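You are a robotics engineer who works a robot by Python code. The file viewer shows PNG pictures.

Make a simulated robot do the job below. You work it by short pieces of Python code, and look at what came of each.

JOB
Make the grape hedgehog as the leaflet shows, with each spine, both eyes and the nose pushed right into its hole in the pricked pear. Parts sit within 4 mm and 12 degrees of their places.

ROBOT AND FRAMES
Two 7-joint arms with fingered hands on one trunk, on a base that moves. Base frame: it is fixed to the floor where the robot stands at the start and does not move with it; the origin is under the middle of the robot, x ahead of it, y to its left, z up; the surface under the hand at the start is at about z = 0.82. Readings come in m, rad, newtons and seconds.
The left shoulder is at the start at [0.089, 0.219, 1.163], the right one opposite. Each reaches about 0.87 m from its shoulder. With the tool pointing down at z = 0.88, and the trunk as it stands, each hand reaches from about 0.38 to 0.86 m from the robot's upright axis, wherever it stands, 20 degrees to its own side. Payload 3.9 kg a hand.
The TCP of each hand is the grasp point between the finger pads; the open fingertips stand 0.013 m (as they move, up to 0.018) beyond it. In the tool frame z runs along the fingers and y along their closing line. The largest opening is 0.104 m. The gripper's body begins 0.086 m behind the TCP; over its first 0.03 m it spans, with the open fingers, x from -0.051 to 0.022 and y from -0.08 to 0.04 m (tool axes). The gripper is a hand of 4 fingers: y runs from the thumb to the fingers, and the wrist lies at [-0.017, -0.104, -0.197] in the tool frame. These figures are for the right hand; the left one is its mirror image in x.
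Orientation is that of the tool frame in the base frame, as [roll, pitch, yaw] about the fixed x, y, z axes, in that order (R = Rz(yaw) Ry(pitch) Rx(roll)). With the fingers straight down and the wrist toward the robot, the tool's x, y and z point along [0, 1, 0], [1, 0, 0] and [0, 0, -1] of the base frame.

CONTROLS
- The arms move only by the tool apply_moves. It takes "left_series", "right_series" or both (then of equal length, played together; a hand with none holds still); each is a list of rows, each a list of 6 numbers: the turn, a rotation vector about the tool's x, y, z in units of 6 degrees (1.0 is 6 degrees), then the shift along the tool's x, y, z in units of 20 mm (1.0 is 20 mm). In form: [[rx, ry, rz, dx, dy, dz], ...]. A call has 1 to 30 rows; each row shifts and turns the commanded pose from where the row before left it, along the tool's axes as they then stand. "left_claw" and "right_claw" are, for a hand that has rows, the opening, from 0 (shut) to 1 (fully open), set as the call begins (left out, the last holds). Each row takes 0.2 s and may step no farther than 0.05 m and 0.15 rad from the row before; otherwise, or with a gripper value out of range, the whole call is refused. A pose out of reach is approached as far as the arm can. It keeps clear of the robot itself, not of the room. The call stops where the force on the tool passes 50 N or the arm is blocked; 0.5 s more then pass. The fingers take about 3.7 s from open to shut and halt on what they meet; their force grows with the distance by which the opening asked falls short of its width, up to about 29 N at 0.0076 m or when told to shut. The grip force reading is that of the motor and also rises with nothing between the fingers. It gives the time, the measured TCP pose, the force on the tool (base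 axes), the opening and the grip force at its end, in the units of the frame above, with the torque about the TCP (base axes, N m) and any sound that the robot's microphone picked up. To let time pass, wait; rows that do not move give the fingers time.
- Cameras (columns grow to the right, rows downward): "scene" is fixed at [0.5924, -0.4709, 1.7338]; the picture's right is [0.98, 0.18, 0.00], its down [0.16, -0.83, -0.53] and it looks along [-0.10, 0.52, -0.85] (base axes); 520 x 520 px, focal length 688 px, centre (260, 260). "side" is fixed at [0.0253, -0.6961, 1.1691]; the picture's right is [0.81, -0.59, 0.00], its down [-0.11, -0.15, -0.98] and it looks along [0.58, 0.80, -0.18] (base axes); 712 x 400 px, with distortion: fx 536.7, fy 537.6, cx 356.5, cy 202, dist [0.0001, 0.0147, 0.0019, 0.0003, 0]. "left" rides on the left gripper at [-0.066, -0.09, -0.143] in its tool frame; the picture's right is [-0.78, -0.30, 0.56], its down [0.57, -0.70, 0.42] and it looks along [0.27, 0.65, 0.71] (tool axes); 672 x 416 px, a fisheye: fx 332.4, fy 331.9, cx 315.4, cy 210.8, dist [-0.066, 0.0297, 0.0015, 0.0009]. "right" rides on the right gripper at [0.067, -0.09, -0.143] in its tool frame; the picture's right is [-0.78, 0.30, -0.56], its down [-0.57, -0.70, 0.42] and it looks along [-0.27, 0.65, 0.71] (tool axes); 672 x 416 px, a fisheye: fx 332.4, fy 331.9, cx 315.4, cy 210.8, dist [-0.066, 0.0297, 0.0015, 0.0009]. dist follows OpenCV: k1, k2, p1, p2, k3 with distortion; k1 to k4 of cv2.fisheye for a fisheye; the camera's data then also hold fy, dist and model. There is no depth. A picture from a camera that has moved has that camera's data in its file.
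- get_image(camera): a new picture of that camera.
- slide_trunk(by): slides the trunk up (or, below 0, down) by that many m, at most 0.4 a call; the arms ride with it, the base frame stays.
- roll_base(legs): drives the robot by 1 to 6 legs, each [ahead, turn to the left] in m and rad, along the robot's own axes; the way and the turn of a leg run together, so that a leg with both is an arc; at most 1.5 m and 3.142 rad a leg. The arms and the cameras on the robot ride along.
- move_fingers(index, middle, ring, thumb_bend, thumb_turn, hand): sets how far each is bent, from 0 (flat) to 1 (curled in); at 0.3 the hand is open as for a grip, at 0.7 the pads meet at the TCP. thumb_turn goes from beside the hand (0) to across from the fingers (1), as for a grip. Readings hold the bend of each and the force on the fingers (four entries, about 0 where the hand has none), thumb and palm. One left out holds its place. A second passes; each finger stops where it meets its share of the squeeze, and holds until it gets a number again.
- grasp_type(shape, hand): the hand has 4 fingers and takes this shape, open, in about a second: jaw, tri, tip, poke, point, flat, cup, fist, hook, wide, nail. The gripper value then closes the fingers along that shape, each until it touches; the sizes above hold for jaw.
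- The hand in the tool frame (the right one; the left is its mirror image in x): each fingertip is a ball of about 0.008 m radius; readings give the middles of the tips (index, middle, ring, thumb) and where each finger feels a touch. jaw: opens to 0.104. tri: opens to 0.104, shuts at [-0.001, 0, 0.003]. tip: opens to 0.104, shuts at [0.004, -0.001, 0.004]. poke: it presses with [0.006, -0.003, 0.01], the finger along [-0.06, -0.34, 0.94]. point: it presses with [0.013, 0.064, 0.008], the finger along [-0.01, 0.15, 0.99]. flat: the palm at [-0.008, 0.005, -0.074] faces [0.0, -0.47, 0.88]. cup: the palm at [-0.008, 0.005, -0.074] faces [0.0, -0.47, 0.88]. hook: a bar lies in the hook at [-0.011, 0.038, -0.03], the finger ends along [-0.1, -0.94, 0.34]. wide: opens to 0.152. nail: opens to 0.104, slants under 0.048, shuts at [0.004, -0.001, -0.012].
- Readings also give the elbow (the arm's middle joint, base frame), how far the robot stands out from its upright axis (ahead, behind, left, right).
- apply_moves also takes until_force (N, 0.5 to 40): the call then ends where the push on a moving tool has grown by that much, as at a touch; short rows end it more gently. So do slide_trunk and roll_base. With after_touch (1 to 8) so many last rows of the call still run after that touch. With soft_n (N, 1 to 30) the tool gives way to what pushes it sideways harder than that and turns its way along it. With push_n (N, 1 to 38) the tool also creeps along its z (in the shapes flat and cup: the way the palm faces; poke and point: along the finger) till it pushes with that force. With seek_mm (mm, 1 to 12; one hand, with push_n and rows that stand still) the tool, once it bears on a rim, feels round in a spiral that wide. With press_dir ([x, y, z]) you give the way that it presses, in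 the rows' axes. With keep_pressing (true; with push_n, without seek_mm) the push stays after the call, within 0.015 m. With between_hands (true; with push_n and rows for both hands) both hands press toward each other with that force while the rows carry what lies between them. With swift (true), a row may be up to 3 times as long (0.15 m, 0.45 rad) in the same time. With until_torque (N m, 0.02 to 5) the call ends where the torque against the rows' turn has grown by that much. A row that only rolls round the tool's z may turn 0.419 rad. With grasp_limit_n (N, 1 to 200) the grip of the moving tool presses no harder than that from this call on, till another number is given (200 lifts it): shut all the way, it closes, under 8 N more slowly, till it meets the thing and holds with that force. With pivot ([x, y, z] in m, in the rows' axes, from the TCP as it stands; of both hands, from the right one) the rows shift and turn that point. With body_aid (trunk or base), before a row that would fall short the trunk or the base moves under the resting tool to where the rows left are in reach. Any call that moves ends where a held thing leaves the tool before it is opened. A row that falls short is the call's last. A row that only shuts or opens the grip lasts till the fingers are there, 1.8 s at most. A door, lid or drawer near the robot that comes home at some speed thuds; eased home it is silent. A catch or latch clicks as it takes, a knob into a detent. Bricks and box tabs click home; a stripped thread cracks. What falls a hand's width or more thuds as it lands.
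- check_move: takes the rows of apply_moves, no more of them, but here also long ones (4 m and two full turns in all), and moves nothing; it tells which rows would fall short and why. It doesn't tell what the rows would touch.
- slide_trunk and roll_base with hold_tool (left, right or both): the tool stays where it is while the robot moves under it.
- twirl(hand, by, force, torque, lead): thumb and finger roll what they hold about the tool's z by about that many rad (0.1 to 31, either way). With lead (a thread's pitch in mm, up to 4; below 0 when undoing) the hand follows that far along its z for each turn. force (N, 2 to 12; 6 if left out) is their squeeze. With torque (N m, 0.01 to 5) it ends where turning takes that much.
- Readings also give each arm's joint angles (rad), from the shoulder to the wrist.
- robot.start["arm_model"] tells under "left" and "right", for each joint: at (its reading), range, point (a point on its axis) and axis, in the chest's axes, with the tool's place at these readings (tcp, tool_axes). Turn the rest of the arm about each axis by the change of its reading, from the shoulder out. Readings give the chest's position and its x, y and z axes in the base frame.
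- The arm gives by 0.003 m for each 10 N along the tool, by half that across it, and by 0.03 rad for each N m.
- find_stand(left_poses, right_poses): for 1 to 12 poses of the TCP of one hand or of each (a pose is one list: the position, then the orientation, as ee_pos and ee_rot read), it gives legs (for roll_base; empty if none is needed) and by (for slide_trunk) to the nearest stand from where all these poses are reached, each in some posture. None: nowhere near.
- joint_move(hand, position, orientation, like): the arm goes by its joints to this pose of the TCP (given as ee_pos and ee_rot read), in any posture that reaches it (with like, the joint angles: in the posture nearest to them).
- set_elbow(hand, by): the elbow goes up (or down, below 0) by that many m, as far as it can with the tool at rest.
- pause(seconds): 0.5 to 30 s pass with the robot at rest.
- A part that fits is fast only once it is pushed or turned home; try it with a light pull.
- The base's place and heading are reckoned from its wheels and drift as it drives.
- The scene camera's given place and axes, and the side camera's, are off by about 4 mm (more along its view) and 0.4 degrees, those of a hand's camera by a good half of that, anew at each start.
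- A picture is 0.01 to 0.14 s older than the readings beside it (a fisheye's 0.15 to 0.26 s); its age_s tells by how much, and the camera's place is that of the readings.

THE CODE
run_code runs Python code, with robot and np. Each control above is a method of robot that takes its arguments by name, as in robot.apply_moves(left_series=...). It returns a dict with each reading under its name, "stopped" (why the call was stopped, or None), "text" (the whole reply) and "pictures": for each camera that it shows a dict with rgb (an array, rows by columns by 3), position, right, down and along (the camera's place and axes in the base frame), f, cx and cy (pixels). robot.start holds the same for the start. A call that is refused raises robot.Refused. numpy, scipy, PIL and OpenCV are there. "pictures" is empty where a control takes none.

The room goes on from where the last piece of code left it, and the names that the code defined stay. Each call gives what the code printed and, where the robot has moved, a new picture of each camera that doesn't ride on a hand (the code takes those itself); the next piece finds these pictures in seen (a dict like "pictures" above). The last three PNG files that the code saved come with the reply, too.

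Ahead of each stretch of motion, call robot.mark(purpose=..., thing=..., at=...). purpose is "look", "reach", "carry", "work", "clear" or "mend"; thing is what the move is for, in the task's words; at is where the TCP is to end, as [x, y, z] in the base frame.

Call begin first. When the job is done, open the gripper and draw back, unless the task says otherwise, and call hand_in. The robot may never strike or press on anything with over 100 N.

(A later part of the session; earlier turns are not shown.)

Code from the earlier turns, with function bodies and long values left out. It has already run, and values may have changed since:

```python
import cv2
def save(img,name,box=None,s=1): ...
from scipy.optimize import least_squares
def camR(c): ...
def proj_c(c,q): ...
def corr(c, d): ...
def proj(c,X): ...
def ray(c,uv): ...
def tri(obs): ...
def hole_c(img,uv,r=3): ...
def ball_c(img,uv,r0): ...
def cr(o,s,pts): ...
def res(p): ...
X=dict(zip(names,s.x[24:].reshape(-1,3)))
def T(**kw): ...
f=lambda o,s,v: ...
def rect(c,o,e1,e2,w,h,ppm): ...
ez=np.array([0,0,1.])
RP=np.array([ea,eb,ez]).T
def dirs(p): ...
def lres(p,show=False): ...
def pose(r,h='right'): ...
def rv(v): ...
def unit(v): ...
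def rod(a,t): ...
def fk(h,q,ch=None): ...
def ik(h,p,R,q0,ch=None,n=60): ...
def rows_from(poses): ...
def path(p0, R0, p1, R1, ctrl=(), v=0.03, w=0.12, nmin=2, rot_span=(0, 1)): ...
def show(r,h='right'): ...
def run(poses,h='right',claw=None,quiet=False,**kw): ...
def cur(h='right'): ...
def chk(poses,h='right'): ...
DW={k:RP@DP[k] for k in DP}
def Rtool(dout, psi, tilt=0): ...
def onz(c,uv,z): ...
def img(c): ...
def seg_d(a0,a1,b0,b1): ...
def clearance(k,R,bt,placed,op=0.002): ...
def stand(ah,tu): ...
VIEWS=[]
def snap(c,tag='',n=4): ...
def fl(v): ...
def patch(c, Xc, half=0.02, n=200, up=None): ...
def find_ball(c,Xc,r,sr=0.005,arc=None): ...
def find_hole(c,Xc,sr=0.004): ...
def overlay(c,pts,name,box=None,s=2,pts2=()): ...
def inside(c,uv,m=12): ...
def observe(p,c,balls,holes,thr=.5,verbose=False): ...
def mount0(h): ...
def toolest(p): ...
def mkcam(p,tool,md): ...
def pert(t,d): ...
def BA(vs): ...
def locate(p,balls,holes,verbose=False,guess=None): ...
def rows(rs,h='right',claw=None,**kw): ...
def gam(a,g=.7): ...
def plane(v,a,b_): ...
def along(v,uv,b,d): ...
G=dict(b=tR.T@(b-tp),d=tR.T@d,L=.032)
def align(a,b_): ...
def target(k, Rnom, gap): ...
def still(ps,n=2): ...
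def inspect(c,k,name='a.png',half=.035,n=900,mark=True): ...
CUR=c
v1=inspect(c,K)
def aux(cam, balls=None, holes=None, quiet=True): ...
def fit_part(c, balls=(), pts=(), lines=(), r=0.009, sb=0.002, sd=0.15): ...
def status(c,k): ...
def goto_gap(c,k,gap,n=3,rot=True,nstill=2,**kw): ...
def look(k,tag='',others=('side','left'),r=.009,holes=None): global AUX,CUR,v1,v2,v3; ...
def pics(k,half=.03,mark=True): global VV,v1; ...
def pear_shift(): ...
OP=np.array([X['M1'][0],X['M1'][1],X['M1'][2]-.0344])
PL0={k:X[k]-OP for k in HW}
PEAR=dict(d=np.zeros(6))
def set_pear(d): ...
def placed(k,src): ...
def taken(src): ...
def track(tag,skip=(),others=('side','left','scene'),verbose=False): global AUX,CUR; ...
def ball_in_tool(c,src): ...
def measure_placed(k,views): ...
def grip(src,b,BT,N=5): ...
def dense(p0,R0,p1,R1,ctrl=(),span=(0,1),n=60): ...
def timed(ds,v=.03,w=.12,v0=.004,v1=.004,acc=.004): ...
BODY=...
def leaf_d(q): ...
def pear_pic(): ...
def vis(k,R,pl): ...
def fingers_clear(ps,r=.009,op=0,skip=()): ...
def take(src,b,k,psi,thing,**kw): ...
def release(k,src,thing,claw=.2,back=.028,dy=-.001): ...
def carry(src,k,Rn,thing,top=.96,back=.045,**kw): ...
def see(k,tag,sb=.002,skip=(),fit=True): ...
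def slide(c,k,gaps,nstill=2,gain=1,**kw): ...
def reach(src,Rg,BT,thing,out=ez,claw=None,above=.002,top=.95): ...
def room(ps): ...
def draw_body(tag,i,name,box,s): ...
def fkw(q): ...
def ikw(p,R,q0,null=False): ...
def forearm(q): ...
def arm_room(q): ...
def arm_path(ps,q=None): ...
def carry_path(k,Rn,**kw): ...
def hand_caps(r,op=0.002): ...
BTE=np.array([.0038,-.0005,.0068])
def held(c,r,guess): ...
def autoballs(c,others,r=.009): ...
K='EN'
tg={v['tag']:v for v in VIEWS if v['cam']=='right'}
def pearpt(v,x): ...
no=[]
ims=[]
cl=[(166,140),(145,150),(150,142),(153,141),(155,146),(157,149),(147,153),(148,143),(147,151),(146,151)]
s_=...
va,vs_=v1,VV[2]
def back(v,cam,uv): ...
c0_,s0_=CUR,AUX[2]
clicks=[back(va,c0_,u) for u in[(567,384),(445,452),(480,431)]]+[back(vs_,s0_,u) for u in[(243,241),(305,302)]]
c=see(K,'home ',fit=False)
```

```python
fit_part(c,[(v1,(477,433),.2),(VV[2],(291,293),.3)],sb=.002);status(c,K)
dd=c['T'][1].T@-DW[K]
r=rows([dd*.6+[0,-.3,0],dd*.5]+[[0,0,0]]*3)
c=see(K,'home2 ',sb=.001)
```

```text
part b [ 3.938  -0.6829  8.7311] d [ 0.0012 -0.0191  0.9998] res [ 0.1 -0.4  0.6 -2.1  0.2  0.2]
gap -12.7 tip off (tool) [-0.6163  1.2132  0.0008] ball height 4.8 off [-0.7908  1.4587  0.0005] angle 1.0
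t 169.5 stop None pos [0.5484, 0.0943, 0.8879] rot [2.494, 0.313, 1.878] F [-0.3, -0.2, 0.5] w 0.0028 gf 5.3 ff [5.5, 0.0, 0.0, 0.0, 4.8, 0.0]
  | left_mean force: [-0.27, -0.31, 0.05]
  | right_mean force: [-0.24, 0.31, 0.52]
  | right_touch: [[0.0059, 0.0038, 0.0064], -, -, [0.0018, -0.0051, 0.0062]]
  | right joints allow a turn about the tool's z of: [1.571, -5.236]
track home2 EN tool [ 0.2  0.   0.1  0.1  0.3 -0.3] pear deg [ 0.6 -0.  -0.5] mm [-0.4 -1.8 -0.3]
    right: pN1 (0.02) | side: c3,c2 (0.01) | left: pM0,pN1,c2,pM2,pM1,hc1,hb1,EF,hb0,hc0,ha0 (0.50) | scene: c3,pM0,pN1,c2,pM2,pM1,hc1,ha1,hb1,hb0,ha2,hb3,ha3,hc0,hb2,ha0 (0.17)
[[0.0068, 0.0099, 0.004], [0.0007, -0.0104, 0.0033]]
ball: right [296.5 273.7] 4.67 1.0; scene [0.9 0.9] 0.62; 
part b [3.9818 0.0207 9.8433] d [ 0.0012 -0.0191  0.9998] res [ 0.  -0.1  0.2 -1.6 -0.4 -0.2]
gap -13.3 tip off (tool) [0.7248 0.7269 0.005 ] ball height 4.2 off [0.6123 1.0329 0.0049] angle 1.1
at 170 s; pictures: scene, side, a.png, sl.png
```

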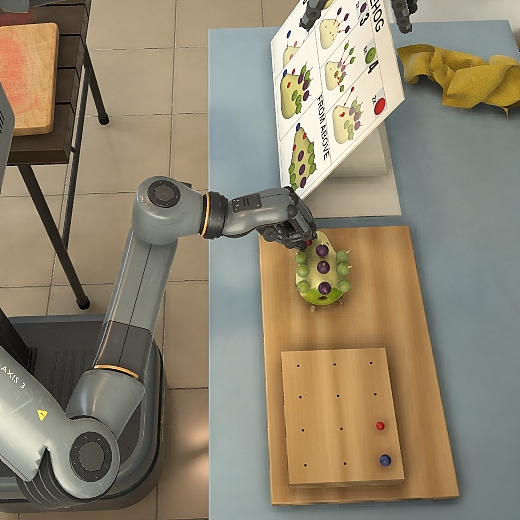

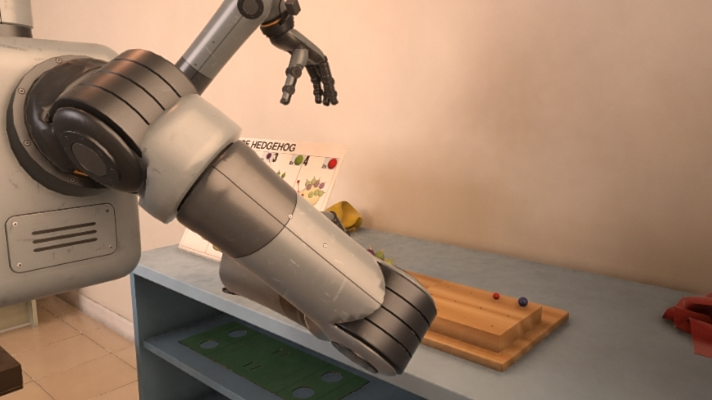

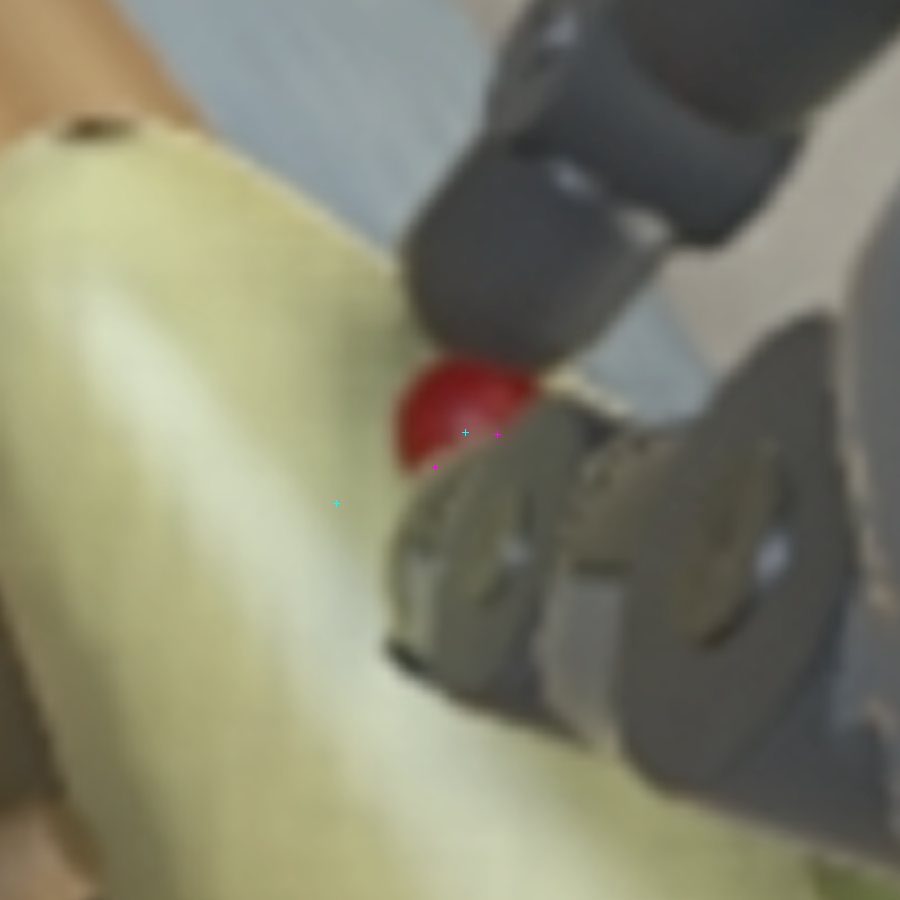

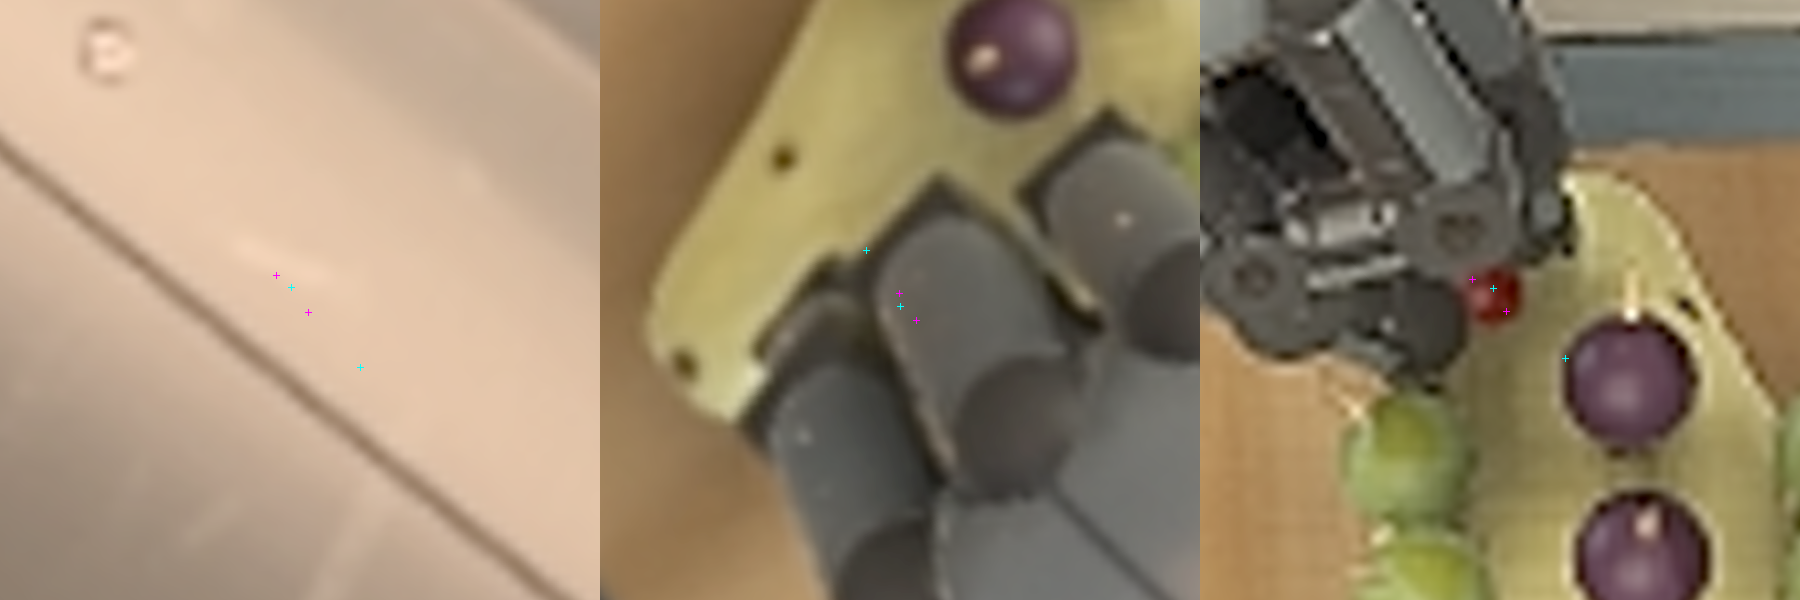

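```python
release('EN','c1','red eye',claw=.14,back=.022,dy=0)
b=reach('c2',Rtool(ez,15),BTE,'red eye',out=DW['EN']*.5,top=.96,claw=.2,above=.0028)
measure_placed('EN',AUX+[CUR])
```

```text
release clearance 11.8
t 171.8 stop None pos [0.5348, 0.0948, 0.9063] rot [2.494, 0.313, 1.878] F [-0.2, 0.0, -0.9] w 0.0128 gf 0.0 ff [0.2, 0.0, 0.1, 0.0, 0.1, 0.0]
  | right joints allow a turn about the tool's z of: [1.396, -5.236]
[[0.0088, 0.0142, 0.0048], [-0.0109, -0.0044, -0.0461], [-0.0303, -0.0067, -0.0539], [-0.0012, -0.0159, 0.0034]]
20 leaflet 55 left hand 165 board 29 block 18 fingers 9 every row is in reach
t 176.1 stop None pos [0.688, -0.1622, 0.8752] rot [3.139, 0.002, 2.056] F [0.1, -0.1, 0.8] w 0.0188 gf 0.1 ff [0.0, 0.0, 0.0, 0.0, 0.0, 0.0]
  | left_mean force: [0.08, -0.08, 0.32]
  | right_mean force: [0.04, -0.37, -0.01]
  | right joints allow a turn about the tool's z of: [2.618, -2.094]
elbow [0.3116, -0.42, 1.0705] [0.515, 1.204, -0.609, 1.852, 1.007, -0.958, 0.438]
track at c2 tool [ 0.8 -0.8  0.2  0.2  1.  -0.6] pear deg [ 0.8  0.1 -0.5] mm [-0.7 -1.7 -0.3]
    right: pM2,hc1,ha1,hb2,hb1,hb0,hb3,hc0,ha0 (0.17) | side: c3 (0.02) | left: pM0,pN1,pM2,pM1,pN0,hc1,hb1,EF,hb0,hc0,ha0 (0.56) | scene: c3,pM0,pM2,pM1,hb0,hb3,ha3,hc0 (0.13)
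ball in tool [ 3.53 -0.26 10.23] map [ 3.61 -0.21 10.24] 0.9
EN ['side', 'left', 'scene'] height 5.6 lateral [-0.7 -0.1 -0.3] res [-0.   0.2 -0.  -0.2 -0.2 -0.2]
at 176 s; pictures: scene, side, a.png, pear.png
```

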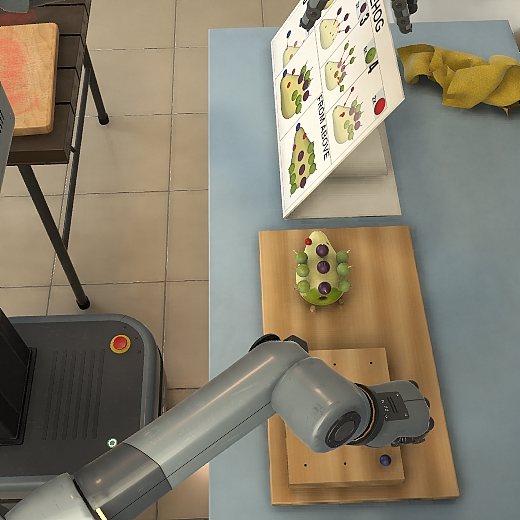

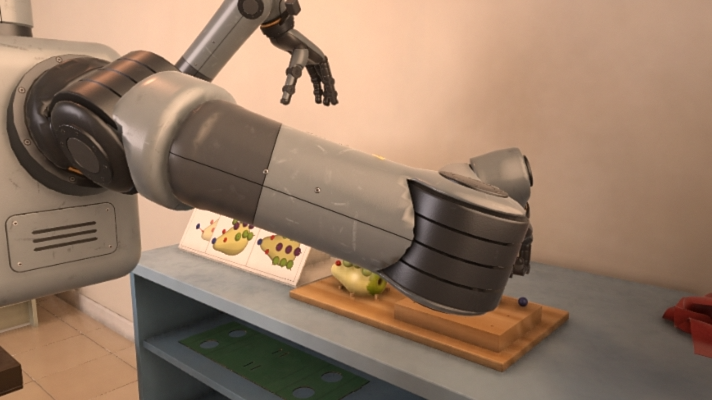

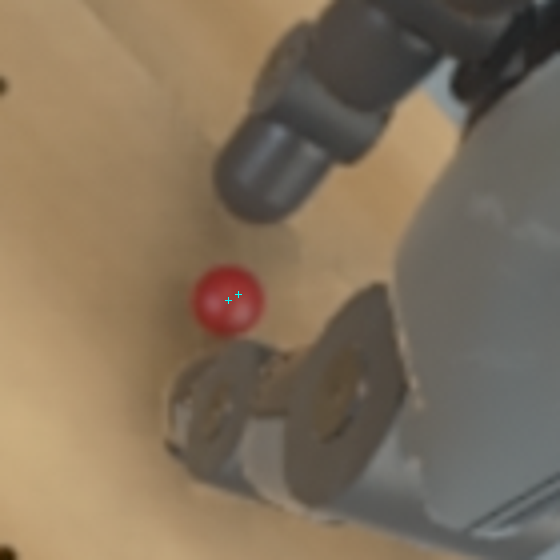

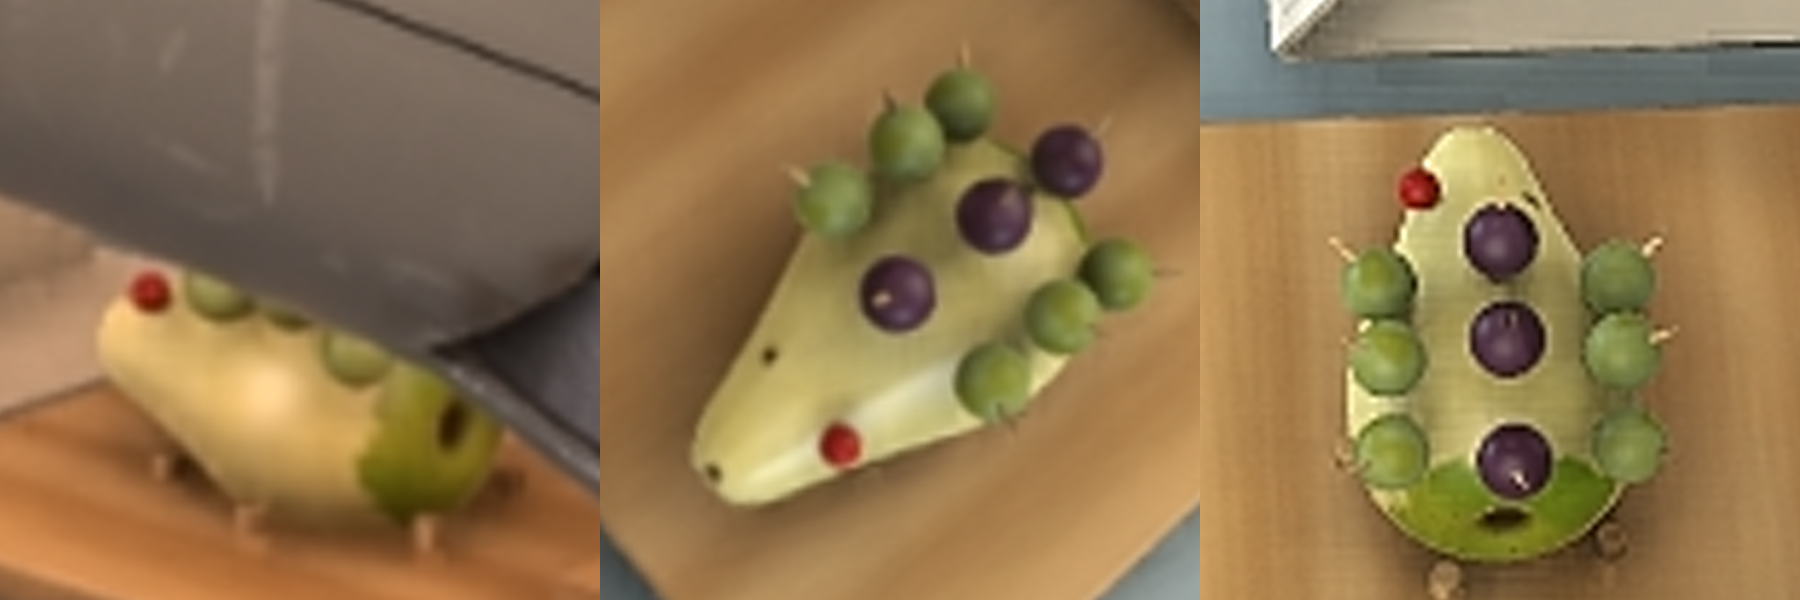

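```python
BTE=np.array([.0038,-.0006,.0072])
r=rows([(b-BTE)*1000*.6,(b-BTE)*1000*.4]+[[0,0,0]]*2,claw=.15)
c=track('low c2',skip=['c2'],others=());b=ball_in_tool(c,'c2')
e=(b-np.array([.0038,-.0006,.0075]))*1000
r=rows([e*[1,1,0] if np.linalg.norm(e[:2])>.7 else [0,0,0]]+[[0,0,0]]*3,claw=0,grasp_limit_n=5)
c=track('grip c2',skip=['c2'],others=());tp,tR=c['T'];print(tR.T@(X['c2']-tp)*1000);b=held(c,.005,np.array([.0038,-.0008,.0076]))
save(gam(c['rgb'])[230:320,260:350],'a.png',s=7)
```

```text
t 177.4 stop None pos [0.6887, -0.1613, 0.8723] rot [3.139, 0.002, 2.056] F [0.5, 0.3, 0.4] w 0.0154 gf 2.3 ff [1.0, 0.0, 0.0, 0.1, 1.2, 0.1]
  | left_mean force: [-0.1, -0.07, -0.05]
  | right_mean force: [-0.3, 0.2, -0.08]
  | right_touch: [[0.0058, 0.0037, 0.0054], -, -, [0.0018, -0.0073, 0.0059]]
  | right joints allow a turn about the tool's z of: [2.618, -2.094]
track low c2 tool [ 0.2 -0.8 -0.3  0.8 -0.6 -1. ] pear deg [ 0.7  0.1 -0.4] mm [-0.7 -1.6 -0.3]
    right: pM2,hc1,ha1,hb2,hb1,hb0,hb3,hc0,ha0 (0.18)
ball in tool [ 3.53 -0.85  6.92] map [ 3.8  -0.53  6.85] 0.71
t 178.3 stop None pos [0.6885, -0.1612, 0.8735] rot [3.139, 0.002, 2.056] F [0.2, 0.8, 2.5] w 0.0077 gf 5.0 ff [3.2, 0.0, 0.0, 0.0, 3.5, 0.0]
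  | left_mean force: [0.1, -0.08, -0.16]
  | right_mean force: [-0.16, 0.22, 1.39]
  | right_touch: [[0.0053, 0.0039, 0.0059], -, -, [0.0018, -0.0054, 0.0054]]
  | right joints allow a turn about the tool's z of: [2.618, -2.094]
track grip c2 tool [ 0.3 -0.8  0.6  0.   0.3 -0.8] pear deg [ 0.7  0.1 -0.4] mm [-0.7 -1.6 -0.3]
    right: pM2,hc1,ha1,hb2,hb1,hb0,hb3,hc0,ha0 (0.18)
[ 3.6561 -0.4276  7.4856]
held px [298.3577 274.3454] b [ 3.7  -0.94  7.64] 5.03 0.95 tips [[0.0078, 0.0083, 0.0045], [0.0001, -0.0112, 0.0027]]
at 178 s; pictures: scene, side, a.png
```

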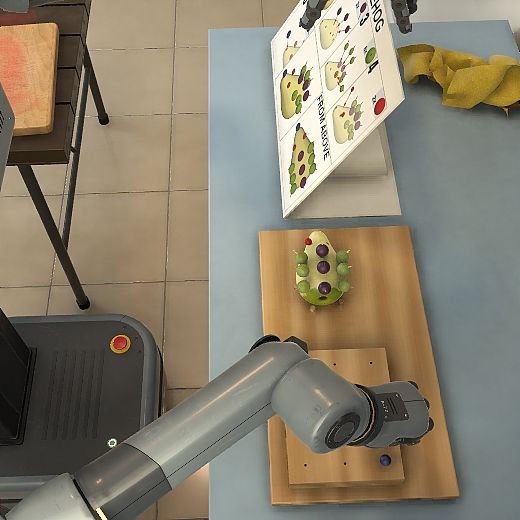

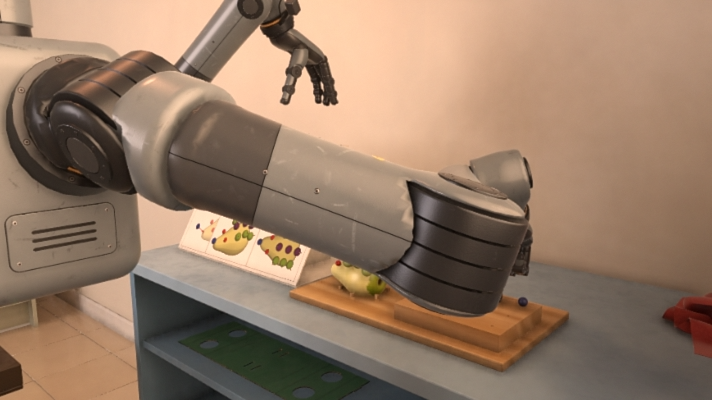

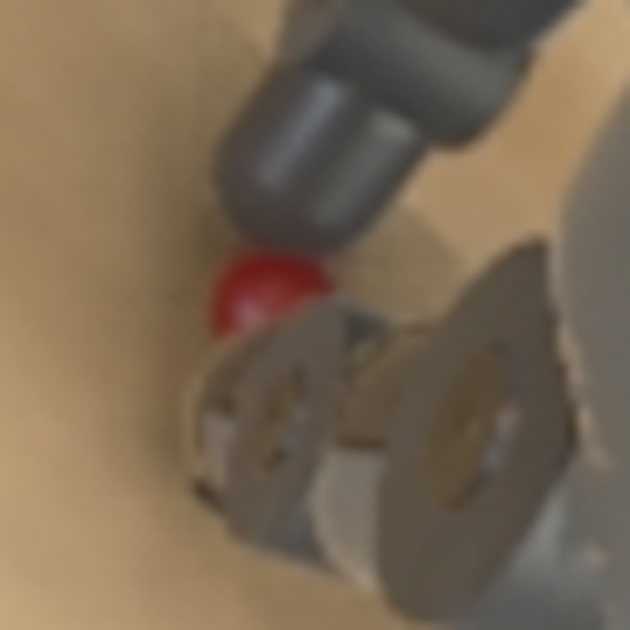

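```python
G.update(b=b,d=np.array([0,0,1.]),L=.0175)
K='EF';c=carry('c2',K,Rtool(DW[K],18),'red eye',top=.975,back=.06,lift=.02,gap=.007)
```

```text
20 leaflet 42 left hand 66 board 26 block 16 pick to others 8 every row is in reach
arm: leaflet 44 left 49 err 0.1 elbow z 1.09 q6 -1.69
fingers clear 16.5
t 182.6 stop None pos [0.6022, 0.1092, 0.9007] rot [-2.445, -0.048, 2.155] F [0.8, 0.4, -0.1] w 0.0077 gf 5.2 ff [3.7, 0.0, 0.0, 0.1, 3.4, 0.0]
  | left_mean force: [0.24, -0.15, 0.34]
  | right_mean force: [0.0, 0.42, 0.4]
  | right_touch: [[0.0044, 0.0042, 0.0054], -, -, [0.002, -0.0049, 0.0056]]
  | right joints allow a turn about the tool's z of: [1.222, -0.873]
elbow [0.4288, -0.1583, 1.0923] [1.246, 0.403, -0.969, 1.169, 1.281, -1.705, 0.555]
track pre EF tool [ 0.8  0.   1.8  1.   0.3 -0.9] pear deg [ 0.8 -0.  -0.4] mm [-0.6 -1.6 -0. ]
    right: pEN,pN2,pF1,pM0,pN1,pM2,pM1,pN0,hc0 (0.29) | side: pEN,pN2,c3 (0.08) | left: pEN,pN2,pM0,pN1,pN0,hc2 (0.37) | scene: pEN,pN2,c3,pM0,pM2,pM1,hc1,ha1,hb1,hc2,hb0,ha2,hb3,ha3,hc0,hb2,ha0 (0.16)
[[0.0082, 0.0093, 0.0037], [-0.0008, -0.0097, 0.0027]]
ball: right [297.6 273.8] 4.7 0.8; 
part b [ 4.2071 -0.8295  7.775 ] d [0. 0. 1.] res [ 0.  0. -0.]
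gap 5.7 tip off (tool) [-0.4923  0.861  -0.0082] ball height 23.2 off [-0.5074  1.0191 -0.0096] angle 0.5
at 183 s; pictures: scene, side, a.png, sl.png
```

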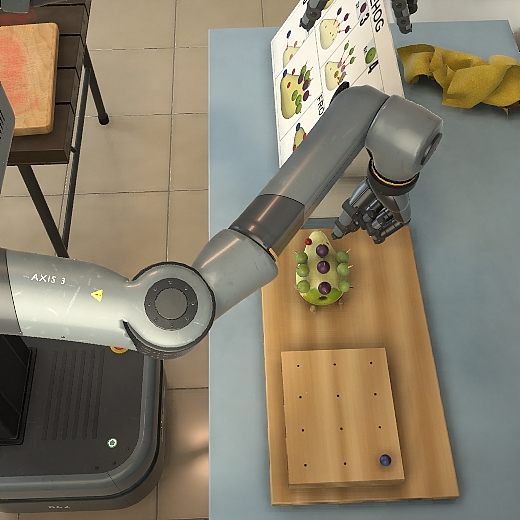

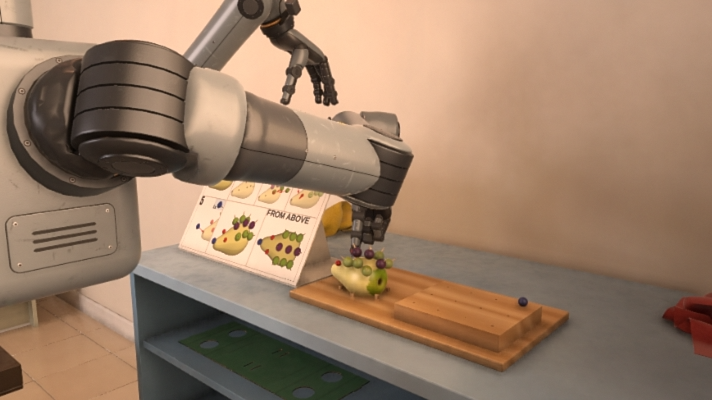

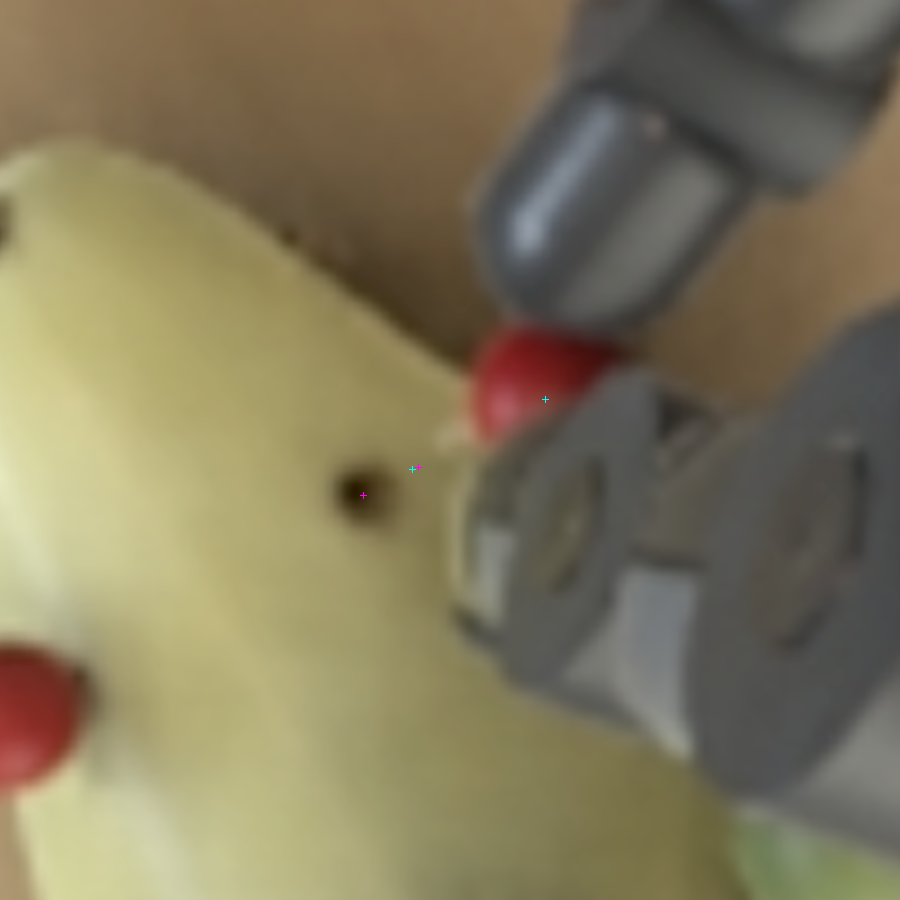

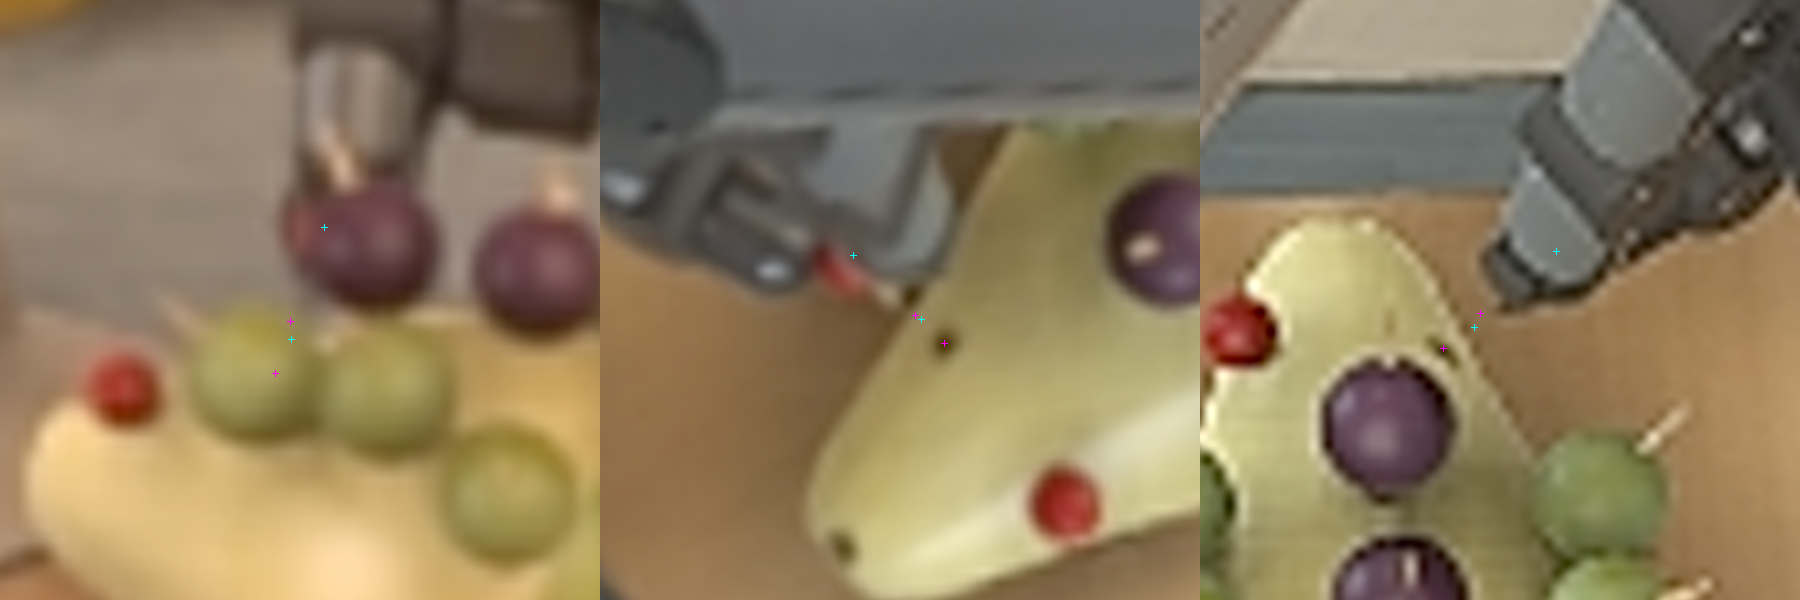

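```python
import inspect
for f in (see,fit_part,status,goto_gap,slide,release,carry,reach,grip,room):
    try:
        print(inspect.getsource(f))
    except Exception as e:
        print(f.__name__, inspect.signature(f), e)
print(G, K)
```

```text
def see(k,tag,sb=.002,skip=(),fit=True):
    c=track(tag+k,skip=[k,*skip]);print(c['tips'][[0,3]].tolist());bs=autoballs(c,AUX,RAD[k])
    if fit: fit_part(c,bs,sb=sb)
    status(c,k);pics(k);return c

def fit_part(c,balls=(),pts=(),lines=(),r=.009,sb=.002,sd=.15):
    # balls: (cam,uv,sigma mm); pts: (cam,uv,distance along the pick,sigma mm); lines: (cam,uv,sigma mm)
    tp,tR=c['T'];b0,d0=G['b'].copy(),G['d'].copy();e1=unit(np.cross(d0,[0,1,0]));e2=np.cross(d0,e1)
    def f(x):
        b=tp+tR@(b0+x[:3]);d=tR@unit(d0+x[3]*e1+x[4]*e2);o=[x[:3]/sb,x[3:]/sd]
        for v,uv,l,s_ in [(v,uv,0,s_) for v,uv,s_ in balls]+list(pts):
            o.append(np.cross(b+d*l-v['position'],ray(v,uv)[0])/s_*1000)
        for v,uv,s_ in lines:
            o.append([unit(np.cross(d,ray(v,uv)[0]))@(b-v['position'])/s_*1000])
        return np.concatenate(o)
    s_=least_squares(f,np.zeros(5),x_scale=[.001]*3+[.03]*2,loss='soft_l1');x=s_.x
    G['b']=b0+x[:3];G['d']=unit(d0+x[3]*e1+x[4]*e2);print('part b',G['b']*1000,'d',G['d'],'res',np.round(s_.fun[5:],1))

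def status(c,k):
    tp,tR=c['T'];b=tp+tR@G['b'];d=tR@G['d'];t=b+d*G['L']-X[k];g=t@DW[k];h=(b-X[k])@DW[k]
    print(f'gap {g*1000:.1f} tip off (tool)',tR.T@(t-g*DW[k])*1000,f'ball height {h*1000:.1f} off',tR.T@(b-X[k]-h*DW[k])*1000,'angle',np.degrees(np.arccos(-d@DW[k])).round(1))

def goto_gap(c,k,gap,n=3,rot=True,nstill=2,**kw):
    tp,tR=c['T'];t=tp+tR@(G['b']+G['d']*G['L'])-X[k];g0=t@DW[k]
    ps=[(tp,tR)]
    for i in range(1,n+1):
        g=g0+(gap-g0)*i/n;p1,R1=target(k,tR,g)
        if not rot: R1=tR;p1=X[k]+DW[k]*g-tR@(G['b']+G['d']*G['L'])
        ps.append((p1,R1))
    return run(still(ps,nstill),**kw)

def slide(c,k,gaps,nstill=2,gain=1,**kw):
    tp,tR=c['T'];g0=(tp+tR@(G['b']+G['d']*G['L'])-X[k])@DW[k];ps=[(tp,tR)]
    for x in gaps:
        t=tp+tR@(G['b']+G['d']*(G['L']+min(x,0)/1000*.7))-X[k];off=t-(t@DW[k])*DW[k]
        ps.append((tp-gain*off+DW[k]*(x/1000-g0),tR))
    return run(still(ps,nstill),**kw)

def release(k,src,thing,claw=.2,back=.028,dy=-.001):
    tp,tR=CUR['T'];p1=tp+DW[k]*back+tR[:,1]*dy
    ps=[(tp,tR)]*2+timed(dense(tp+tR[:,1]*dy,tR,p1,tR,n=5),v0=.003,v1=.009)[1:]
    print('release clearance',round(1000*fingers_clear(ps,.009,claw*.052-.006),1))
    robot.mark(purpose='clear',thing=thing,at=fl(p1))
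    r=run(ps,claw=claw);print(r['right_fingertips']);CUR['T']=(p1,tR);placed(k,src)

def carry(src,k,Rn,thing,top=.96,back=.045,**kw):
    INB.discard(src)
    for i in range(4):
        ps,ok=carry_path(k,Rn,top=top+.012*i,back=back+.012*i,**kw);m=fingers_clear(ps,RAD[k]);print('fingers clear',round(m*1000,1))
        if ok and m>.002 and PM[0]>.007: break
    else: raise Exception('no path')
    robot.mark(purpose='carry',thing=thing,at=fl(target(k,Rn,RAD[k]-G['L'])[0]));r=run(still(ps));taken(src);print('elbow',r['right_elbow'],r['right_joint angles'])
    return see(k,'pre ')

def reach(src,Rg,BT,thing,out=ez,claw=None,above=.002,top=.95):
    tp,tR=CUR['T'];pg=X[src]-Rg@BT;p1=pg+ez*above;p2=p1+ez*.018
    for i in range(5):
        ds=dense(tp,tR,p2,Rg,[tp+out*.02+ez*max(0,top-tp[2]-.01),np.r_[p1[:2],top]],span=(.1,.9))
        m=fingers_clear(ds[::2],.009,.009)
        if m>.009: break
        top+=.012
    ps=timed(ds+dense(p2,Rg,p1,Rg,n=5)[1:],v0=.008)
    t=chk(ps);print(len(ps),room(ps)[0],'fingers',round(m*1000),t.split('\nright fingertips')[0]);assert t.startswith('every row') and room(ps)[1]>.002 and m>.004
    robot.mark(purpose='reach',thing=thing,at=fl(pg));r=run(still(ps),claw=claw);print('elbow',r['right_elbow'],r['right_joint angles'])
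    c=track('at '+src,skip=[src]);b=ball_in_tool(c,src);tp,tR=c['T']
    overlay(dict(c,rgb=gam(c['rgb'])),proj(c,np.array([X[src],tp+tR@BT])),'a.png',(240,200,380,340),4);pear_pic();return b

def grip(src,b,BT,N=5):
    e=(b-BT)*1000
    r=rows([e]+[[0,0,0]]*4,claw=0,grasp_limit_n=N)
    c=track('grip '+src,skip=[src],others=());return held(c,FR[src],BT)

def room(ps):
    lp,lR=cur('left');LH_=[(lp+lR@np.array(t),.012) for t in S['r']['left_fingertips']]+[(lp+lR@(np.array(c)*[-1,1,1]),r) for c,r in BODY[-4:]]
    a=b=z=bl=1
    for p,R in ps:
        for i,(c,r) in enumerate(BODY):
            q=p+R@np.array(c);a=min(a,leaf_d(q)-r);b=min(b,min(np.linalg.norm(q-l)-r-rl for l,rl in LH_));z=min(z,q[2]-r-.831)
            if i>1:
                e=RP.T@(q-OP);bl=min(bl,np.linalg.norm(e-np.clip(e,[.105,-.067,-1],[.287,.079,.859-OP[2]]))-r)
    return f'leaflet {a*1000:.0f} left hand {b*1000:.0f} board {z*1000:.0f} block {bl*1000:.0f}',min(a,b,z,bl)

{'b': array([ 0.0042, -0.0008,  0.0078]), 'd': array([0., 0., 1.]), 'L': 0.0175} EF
at 183 s; pictures: none, as the robot has not moved
```

```python
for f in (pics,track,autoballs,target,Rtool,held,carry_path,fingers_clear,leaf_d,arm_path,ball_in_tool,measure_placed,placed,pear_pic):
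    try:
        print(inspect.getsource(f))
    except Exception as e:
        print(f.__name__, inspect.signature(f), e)
print(BODY)
pics(K)
```

```text
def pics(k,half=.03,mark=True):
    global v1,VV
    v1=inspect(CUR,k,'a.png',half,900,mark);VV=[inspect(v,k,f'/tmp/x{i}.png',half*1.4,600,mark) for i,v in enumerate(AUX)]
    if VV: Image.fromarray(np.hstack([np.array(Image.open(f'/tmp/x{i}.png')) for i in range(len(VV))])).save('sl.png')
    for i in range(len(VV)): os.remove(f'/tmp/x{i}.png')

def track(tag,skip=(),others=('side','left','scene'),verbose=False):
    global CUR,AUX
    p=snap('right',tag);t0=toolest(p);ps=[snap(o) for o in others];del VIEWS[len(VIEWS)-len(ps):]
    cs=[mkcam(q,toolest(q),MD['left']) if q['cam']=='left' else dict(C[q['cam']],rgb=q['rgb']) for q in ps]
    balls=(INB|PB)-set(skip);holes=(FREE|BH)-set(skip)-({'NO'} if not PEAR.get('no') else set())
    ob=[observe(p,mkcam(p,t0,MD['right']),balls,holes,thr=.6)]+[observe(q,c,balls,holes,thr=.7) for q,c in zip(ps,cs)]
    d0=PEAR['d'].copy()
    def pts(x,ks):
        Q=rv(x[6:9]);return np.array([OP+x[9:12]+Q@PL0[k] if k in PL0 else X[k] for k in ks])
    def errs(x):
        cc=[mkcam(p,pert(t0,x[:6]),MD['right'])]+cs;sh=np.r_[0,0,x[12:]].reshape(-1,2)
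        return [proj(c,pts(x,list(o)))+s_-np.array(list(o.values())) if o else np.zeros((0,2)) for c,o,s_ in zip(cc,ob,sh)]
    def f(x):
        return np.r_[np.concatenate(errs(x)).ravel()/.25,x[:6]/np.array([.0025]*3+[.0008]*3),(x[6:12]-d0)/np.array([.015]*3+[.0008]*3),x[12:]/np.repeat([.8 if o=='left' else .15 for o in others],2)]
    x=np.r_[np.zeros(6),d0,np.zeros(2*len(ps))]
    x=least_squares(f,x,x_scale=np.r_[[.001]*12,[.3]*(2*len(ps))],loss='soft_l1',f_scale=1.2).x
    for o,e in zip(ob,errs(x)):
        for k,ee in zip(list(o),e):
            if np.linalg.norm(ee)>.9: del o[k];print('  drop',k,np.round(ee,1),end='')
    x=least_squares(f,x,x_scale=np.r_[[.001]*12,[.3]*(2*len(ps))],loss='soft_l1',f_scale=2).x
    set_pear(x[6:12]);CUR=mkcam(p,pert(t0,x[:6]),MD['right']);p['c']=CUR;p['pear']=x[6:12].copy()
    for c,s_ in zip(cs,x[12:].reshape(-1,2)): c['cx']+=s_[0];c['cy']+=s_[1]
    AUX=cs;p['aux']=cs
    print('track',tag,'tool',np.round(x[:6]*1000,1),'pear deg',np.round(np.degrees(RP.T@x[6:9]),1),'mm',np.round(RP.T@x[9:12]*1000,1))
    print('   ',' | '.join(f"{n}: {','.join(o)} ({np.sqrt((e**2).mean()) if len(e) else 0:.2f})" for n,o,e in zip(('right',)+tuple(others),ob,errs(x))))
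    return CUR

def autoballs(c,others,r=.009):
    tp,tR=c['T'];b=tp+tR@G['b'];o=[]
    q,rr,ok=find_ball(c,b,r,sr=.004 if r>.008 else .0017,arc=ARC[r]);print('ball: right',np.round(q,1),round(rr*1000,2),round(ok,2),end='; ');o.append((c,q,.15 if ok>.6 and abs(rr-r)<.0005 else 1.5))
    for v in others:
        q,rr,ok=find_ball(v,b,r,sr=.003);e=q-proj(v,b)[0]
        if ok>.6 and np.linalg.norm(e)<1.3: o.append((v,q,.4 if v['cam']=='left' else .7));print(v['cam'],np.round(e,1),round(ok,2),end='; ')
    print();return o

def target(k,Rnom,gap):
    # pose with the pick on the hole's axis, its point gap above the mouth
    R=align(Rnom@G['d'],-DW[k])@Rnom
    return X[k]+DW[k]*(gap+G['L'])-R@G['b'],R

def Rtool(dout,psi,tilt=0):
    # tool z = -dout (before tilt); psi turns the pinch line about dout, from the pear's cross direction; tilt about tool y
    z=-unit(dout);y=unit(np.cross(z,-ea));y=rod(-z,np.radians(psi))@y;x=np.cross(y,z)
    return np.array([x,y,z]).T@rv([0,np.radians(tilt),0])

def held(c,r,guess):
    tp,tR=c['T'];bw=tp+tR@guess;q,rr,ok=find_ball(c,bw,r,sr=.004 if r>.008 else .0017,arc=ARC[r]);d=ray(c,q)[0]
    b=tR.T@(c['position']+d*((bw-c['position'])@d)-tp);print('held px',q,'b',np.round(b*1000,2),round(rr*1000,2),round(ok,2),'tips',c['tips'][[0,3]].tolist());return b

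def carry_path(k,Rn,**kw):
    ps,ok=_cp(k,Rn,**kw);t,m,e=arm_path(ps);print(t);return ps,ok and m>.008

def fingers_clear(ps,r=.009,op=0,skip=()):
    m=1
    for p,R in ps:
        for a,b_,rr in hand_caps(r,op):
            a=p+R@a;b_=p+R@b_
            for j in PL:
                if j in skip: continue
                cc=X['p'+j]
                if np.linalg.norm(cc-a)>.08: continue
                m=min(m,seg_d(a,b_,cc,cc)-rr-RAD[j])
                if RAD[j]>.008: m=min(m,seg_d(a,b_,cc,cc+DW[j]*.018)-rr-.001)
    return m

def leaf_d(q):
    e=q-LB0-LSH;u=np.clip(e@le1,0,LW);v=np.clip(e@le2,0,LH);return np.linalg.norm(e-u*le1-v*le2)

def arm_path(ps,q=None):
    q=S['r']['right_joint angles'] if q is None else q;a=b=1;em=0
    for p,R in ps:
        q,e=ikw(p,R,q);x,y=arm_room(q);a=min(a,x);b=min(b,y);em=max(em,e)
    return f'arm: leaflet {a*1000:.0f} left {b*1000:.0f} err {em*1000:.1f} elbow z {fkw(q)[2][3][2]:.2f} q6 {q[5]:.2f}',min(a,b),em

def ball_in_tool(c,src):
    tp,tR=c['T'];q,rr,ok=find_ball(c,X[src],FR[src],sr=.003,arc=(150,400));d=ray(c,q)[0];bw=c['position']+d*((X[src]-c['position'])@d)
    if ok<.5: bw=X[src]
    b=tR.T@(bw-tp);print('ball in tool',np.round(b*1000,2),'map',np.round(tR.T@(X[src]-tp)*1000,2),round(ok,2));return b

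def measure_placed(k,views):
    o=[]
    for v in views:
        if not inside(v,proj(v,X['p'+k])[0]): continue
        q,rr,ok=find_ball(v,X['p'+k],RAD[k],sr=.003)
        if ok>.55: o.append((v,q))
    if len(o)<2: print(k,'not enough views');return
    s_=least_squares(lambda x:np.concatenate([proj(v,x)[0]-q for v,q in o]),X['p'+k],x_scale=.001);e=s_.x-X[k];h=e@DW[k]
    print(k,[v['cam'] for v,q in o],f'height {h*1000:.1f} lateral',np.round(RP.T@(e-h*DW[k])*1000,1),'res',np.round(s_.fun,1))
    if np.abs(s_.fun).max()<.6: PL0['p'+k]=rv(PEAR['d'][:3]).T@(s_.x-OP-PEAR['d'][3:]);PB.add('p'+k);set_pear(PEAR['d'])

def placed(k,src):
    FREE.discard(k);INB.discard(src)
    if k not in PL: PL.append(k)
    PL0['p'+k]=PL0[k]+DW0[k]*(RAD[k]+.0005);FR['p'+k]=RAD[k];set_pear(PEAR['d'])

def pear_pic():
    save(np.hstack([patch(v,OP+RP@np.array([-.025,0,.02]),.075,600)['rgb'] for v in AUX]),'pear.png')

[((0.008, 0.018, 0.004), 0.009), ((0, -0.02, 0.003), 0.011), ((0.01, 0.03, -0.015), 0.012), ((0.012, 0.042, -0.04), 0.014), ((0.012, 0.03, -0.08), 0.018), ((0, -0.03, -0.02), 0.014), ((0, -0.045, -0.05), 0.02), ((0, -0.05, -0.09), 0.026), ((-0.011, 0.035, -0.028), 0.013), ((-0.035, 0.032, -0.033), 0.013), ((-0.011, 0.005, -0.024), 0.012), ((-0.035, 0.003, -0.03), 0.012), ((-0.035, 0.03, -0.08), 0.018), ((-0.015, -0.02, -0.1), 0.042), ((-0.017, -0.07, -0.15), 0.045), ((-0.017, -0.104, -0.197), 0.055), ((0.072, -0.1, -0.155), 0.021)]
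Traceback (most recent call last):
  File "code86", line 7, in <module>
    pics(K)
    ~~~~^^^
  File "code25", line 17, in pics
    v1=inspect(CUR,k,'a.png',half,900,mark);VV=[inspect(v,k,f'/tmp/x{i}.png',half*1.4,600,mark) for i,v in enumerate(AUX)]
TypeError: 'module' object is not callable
at 183 s; pictures: none, as the robot has not moved
```

```python
import inspect as INSP
def inspect(c,k,name='a.png',half=.035,n=900,mark=True):
    tp,tR=c['T'] if c['cam']=='right' else CUR['T'];b=tp+tR@G['b'];d=tR@G['d']
    v=patch(c,(b+X[k])/2,half,n);v['rgb']=gam(v['rgb'],.8)
    overlay(v,proj(v,np.array([b,b+d*G['L']]+([b-d*.018] if G['L']>.03 else []))) if mark else [],name,s=1,pts2=proj(v,np.array([X[k],X[k]+DW[k]*.008])) if mark else []);return v
pics(K,mark=False);status(c,K)
tp,tR=c['T'];b=tp+tR@G['b'];d=tR@G['d']
for v in [v1]+VV: print(proj(v,np.array([b,b+d*.009,b+d*G['L'],X[K]])).round(0).tolist())
```

```text
gap 5.7 tip off (tool) [-0.4923  0.861  -0.0082] ball height 23.2 off [-0.5074  1.0191 -0.0096] angle 0.5
[[545.0, 399.0], [474.0, 436.0], [412.0, 469.0], [363.0, 495.0]]
[[324.0, 227.0], [307.0, 284.0], [291.0, 339.0], [275.0, 373.0]]
[[253.0, 255.0], [288.0, 288.0], [321.0, 319.0], [344.0, 343.0]]
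[[356.0, 251.0], [314.0, 290.0], [274.0, 327.0], [243.0, 348.0]]
at 183 s; pictures: a.png, sl.png
```

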